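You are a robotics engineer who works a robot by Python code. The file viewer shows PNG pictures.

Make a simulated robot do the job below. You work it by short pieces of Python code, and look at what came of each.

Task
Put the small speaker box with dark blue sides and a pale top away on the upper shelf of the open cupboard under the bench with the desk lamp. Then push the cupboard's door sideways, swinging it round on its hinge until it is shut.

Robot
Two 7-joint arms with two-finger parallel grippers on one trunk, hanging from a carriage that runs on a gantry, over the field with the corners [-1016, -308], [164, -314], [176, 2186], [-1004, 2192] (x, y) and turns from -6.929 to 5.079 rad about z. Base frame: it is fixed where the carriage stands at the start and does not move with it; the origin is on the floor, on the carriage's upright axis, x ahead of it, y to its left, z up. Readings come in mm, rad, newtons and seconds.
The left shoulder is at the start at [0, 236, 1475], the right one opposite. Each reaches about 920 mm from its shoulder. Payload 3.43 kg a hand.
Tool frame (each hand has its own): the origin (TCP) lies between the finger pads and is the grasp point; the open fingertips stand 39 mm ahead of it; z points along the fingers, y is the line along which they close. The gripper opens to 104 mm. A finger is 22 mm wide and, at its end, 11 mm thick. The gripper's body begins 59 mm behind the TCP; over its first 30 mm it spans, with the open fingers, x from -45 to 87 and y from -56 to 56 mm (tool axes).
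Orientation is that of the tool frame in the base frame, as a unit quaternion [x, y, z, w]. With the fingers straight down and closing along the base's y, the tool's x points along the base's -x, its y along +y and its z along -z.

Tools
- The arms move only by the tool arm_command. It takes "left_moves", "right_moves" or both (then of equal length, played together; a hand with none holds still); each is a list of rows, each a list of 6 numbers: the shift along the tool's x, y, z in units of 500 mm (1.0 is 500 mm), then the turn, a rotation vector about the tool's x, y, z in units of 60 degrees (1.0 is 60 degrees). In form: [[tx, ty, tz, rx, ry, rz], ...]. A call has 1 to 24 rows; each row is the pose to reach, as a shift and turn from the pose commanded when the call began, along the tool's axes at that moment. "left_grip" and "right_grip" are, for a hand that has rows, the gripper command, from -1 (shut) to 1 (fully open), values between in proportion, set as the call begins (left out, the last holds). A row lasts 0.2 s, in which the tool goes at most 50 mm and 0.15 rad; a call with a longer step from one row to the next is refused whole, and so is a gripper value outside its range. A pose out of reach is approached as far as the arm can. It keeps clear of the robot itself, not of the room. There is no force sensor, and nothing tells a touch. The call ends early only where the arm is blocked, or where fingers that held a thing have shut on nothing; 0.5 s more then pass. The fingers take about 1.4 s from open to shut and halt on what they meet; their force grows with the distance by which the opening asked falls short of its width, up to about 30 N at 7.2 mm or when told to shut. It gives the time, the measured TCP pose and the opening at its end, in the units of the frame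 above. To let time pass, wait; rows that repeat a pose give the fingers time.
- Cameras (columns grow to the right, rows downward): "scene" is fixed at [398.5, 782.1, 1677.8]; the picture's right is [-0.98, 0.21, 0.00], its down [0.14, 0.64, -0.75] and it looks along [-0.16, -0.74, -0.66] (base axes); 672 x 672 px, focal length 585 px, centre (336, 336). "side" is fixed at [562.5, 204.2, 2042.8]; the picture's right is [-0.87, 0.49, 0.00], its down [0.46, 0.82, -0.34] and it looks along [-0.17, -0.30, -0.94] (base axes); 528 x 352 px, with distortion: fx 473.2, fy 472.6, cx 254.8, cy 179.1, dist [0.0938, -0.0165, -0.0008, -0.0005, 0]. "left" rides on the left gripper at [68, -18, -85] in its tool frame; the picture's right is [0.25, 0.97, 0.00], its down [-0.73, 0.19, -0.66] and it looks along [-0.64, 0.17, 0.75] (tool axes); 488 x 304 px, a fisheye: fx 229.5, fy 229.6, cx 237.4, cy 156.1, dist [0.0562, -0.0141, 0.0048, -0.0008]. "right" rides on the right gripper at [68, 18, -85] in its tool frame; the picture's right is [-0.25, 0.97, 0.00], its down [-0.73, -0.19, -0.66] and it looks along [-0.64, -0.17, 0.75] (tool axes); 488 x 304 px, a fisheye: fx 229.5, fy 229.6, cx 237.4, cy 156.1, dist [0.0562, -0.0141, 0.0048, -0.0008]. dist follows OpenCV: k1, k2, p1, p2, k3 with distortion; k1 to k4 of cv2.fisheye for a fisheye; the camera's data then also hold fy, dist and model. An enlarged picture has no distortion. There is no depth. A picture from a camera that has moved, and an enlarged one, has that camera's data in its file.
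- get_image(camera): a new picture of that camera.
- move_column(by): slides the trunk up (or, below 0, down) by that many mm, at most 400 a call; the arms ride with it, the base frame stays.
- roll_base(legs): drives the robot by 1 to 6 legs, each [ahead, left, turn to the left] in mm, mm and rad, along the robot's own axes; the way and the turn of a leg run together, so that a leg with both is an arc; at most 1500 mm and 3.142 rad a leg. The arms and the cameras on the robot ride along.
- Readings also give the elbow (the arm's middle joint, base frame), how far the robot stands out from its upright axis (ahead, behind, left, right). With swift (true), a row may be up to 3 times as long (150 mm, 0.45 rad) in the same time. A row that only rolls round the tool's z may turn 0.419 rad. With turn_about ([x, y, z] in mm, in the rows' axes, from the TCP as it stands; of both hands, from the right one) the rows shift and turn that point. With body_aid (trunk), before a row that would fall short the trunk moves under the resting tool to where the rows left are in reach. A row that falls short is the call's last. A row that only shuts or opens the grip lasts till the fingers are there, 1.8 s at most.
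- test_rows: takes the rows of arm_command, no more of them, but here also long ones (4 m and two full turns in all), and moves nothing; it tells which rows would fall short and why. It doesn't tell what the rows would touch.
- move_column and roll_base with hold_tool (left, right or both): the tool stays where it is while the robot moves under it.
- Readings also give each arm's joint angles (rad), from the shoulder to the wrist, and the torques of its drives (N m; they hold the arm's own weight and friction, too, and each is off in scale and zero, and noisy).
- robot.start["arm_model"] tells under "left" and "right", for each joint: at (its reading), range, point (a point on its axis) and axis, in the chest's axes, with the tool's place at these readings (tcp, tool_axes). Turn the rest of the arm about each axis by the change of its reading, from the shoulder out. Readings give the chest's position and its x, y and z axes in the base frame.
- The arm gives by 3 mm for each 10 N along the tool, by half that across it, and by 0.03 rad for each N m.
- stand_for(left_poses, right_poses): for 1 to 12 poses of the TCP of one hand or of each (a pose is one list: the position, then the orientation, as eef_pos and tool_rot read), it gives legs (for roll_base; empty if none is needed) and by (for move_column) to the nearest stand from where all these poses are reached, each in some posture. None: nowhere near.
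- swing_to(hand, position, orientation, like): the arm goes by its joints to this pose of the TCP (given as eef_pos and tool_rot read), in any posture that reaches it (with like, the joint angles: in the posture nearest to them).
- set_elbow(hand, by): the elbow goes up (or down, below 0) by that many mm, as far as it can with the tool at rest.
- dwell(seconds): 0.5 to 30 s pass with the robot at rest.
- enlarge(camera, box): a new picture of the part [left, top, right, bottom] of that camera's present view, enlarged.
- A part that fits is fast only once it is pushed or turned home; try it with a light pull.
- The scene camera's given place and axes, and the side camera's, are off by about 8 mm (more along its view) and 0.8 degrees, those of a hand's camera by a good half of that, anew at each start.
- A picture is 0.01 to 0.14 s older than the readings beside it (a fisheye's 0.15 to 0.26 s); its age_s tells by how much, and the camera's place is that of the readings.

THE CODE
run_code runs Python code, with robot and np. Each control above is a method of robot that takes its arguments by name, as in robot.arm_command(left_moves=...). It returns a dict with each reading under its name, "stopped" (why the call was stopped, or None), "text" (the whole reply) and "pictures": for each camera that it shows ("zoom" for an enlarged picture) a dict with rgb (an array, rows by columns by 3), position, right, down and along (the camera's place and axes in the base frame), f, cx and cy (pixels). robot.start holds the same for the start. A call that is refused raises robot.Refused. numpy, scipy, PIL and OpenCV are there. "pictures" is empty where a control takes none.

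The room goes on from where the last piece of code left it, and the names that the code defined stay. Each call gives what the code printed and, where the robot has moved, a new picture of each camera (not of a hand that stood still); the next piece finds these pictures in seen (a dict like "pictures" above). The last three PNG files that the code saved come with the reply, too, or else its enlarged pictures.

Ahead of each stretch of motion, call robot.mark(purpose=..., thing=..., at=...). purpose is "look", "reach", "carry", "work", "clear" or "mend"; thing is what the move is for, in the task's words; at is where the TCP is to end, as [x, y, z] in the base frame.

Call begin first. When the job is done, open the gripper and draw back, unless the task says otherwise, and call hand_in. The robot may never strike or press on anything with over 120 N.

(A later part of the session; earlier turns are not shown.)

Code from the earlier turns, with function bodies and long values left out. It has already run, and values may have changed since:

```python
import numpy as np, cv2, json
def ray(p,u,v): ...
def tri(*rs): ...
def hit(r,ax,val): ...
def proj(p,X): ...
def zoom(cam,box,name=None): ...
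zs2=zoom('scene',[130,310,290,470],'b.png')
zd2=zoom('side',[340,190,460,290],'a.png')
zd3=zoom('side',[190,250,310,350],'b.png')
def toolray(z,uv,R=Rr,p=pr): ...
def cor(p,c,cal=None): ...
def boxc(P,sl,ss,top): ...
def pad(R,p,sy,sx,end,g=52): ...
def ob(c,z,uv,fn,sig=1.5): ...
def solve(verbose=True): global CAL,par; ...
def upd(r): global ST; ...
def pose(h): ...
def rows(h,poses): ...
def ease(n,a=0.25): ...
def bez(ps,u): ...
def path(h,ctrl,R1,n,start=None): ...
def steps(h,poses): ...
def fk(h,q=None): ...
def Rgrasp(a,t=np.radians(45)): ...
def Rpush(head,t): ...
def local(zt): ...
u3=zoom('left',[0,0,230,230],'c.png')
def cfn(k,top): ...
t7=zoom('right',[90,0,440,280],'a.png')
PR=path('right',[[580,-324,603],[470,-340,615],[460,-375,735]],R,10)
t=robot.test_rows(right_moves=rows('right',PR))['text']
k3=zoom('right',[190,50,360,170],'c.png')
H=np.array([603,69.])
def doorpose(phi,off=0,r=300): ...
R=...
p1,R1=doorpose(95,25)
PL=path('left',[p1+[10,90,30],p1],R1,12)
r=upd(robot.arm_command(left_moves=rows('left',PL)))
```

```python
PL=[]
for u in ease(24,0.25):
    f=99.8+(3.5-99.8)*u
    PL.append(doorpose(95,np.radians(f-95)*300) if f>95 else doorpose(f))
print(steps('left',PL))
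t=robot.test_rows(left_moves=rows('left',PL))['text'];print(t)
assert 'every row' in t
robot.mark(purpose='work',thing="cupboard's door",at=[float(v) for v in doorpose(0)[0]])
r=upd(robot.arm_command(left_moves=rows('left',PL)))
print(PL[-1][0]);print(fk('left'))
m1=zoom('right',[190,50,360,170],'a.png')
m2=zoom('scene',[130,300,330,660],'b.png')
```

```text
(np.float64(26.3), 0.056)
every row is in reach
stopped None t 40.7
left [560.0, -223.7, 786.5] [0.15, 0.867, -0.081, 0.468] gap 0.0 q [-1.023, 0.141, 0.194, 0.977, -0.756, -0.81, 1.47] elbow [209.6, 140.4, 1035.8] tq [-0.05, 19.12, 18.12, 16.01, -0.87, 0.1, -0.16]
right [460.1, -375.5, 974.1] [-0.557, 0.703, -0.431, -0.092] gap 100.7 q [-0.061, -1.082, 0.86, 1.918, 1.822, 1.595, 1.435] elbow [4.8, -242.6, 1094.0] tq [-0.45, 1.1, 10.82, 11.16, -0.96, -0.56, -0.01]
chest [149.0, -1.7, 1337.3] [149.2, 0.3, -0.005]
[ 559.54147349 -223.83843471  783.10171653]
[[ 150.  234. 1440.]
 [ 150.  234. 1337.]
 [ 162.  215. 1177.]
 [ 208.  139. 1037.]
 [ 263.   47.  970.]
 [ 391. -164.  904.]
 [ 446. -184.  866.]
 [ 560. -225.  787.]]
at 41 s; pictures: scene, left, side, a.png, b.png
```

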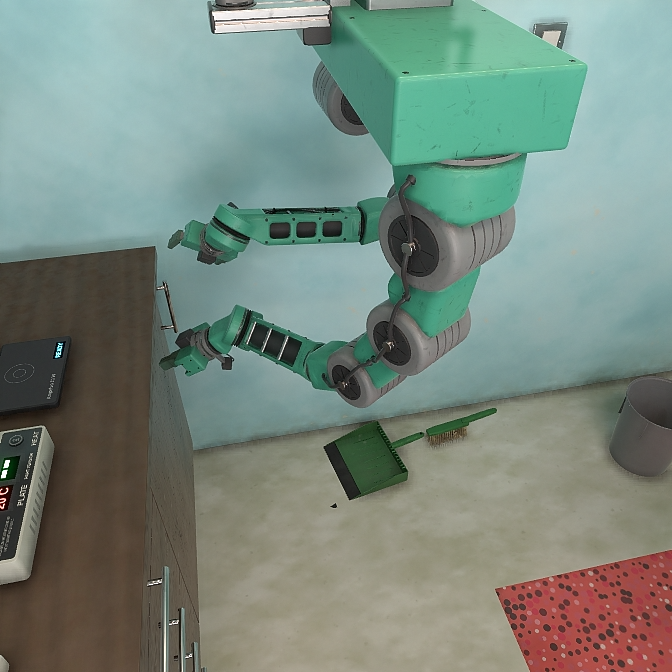

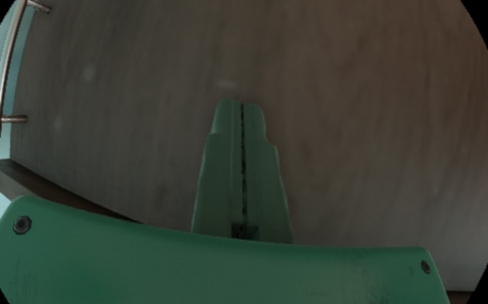

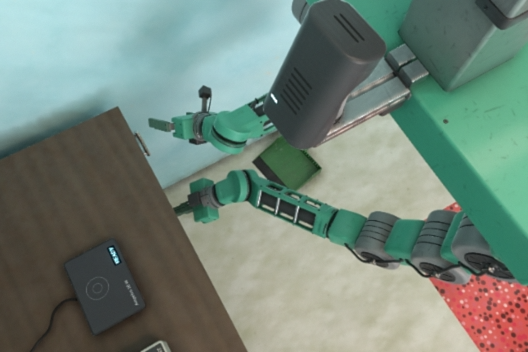

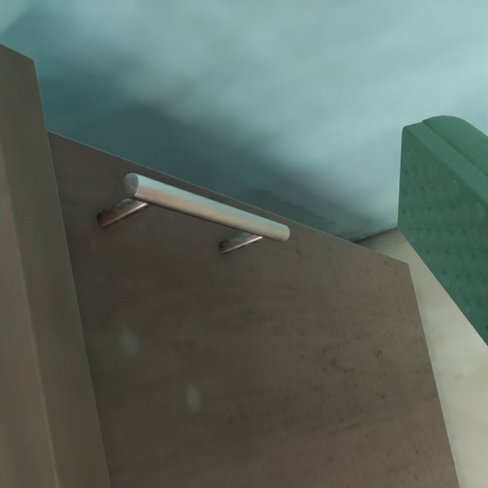

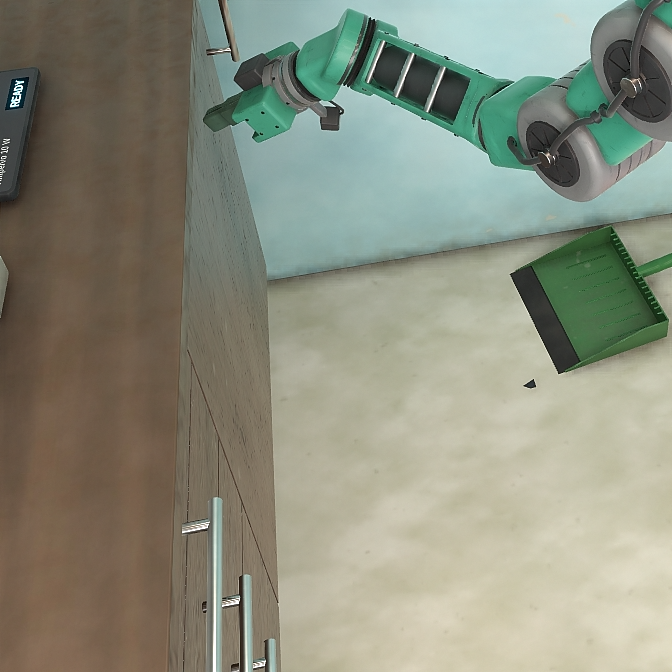

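```python
print('door free edge',[hit(ray(cor(m1,'right'),*uv),1,-524) for uv in [(48,131),(230,197),(409,264)]])
print('carcass outer edge',[hit(ray(cor(k3,'right'),*uv),1,-525) for uv in [(52,153),(395,267)]])
print('handle top',tri(ray(cor(m1,'right'),130,184),ray(cor(seen['scene'],'scene'),165.5,283)))
m3=zoom('scene',[140,260,220,380],'a.png')
m4=zoom('scene',[135,430,255,672],'b.png')
m5=zoom('side',[105,100,215,230],'c.png')
```

```text
door free edge [array([ 601.1, -524. ,  839.6]), array([ 599.5, -524. ,  656.8]), array([ 599.4, -524. ,  162.4])]
carcass outer edge [array([ 618.5, -525. ,  821.4]), array([ 616.7, -525. ,  168.9])]
handle top (array([ 563.6, -481.2,  824.4]), [2.8, 2.8])
at 41 s; pictures: a.png, b.png, c.png
```

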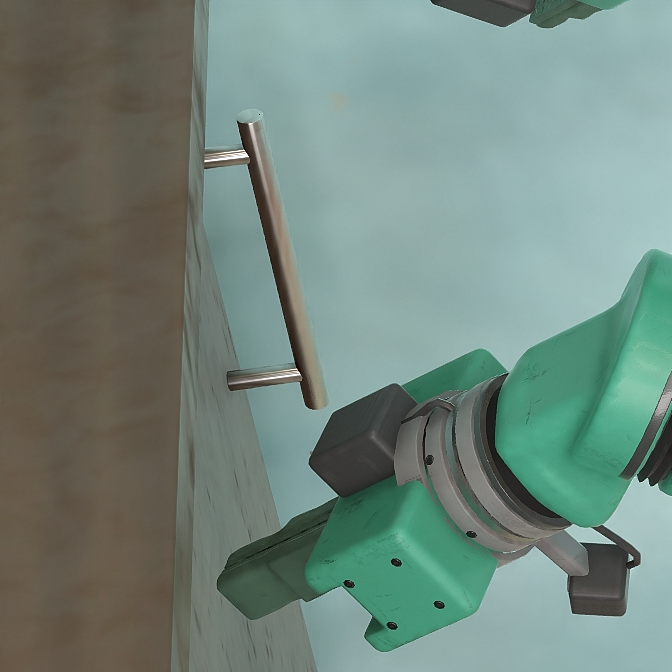

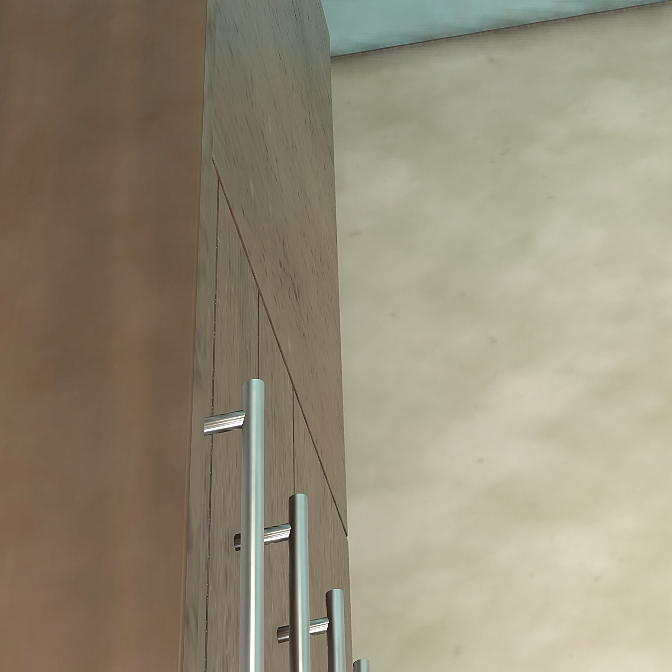

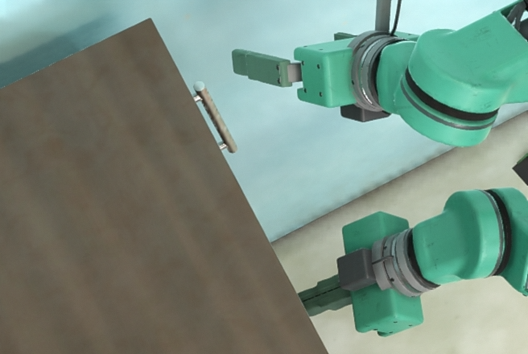

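```python
p,R=pose('left')
tgt=p+[-105,70,35]
PL=[(p+(tgt-p)*u,R) for u in (0.12,0.32,0.54,0.74,0.89,0.97,1.0)]
robot.mark(purpose='clear',thing="cupboard's door",at=[float(v) for v in tgt])
r=upd(robot.arm_command(left_moves=rows('left',PL),left_grip=1))
m6=zoom('right',[190,50,360,170],'a.png')
```

```text
stopped None t 42.3
left [454.7, -153.9, 819.9] [0.153, 0.866, -0.084, 0.468] gap 103.8 q [-1.171, -0.332, 0.332, 1.443, -0.639, -1.037, 1.506] elbow [145.7, 249.5, 1026.0] tq [0.08, 11.71, 15.32, 15.98, -1.2, 0.11, -0.08]
right [460.0, -375.4, 974.0] [-0.557, 0.704, -0.431, -0.092] gap 100.7 q [-0.061, -1.082, 0.86, 1.918, 1.824, 1.595, 1.435] elbow [4.8, -242.6, 1094.0] tq [-0.93, 0.73, 10.48, 10.74, -1.03, -0.61, 0.03]
chest [149.0, -1.6, 1337.3] [149.2, 0.3, -0.005]
at 42 s; pictures: scene, left, side, a.png
```

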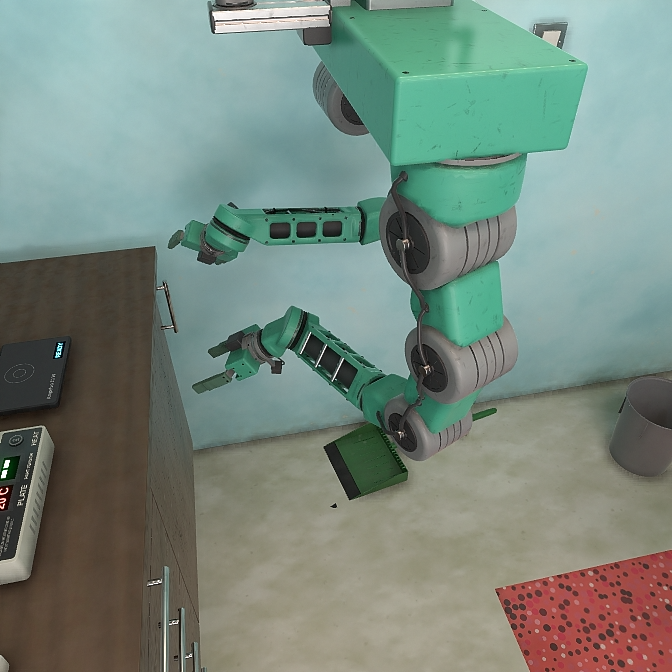

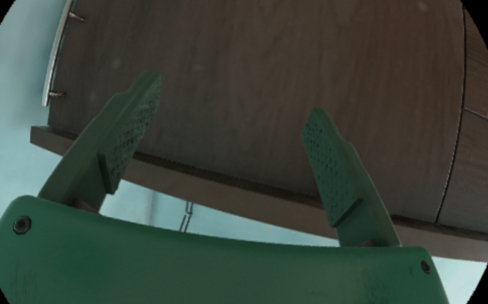

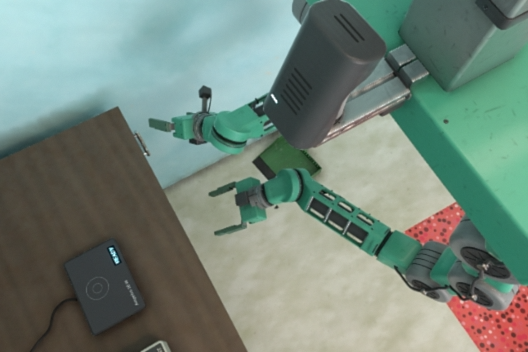

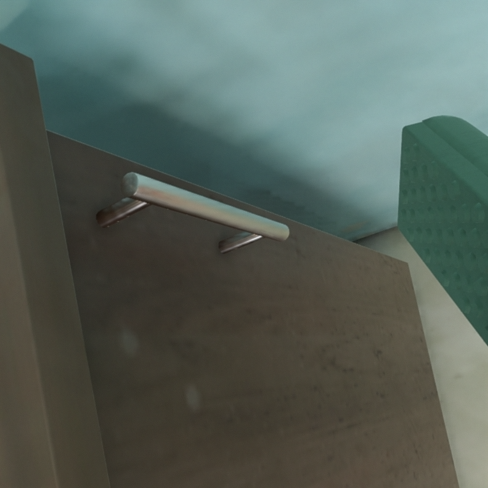

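Request:
hand_in()

```text
Handed in.
```

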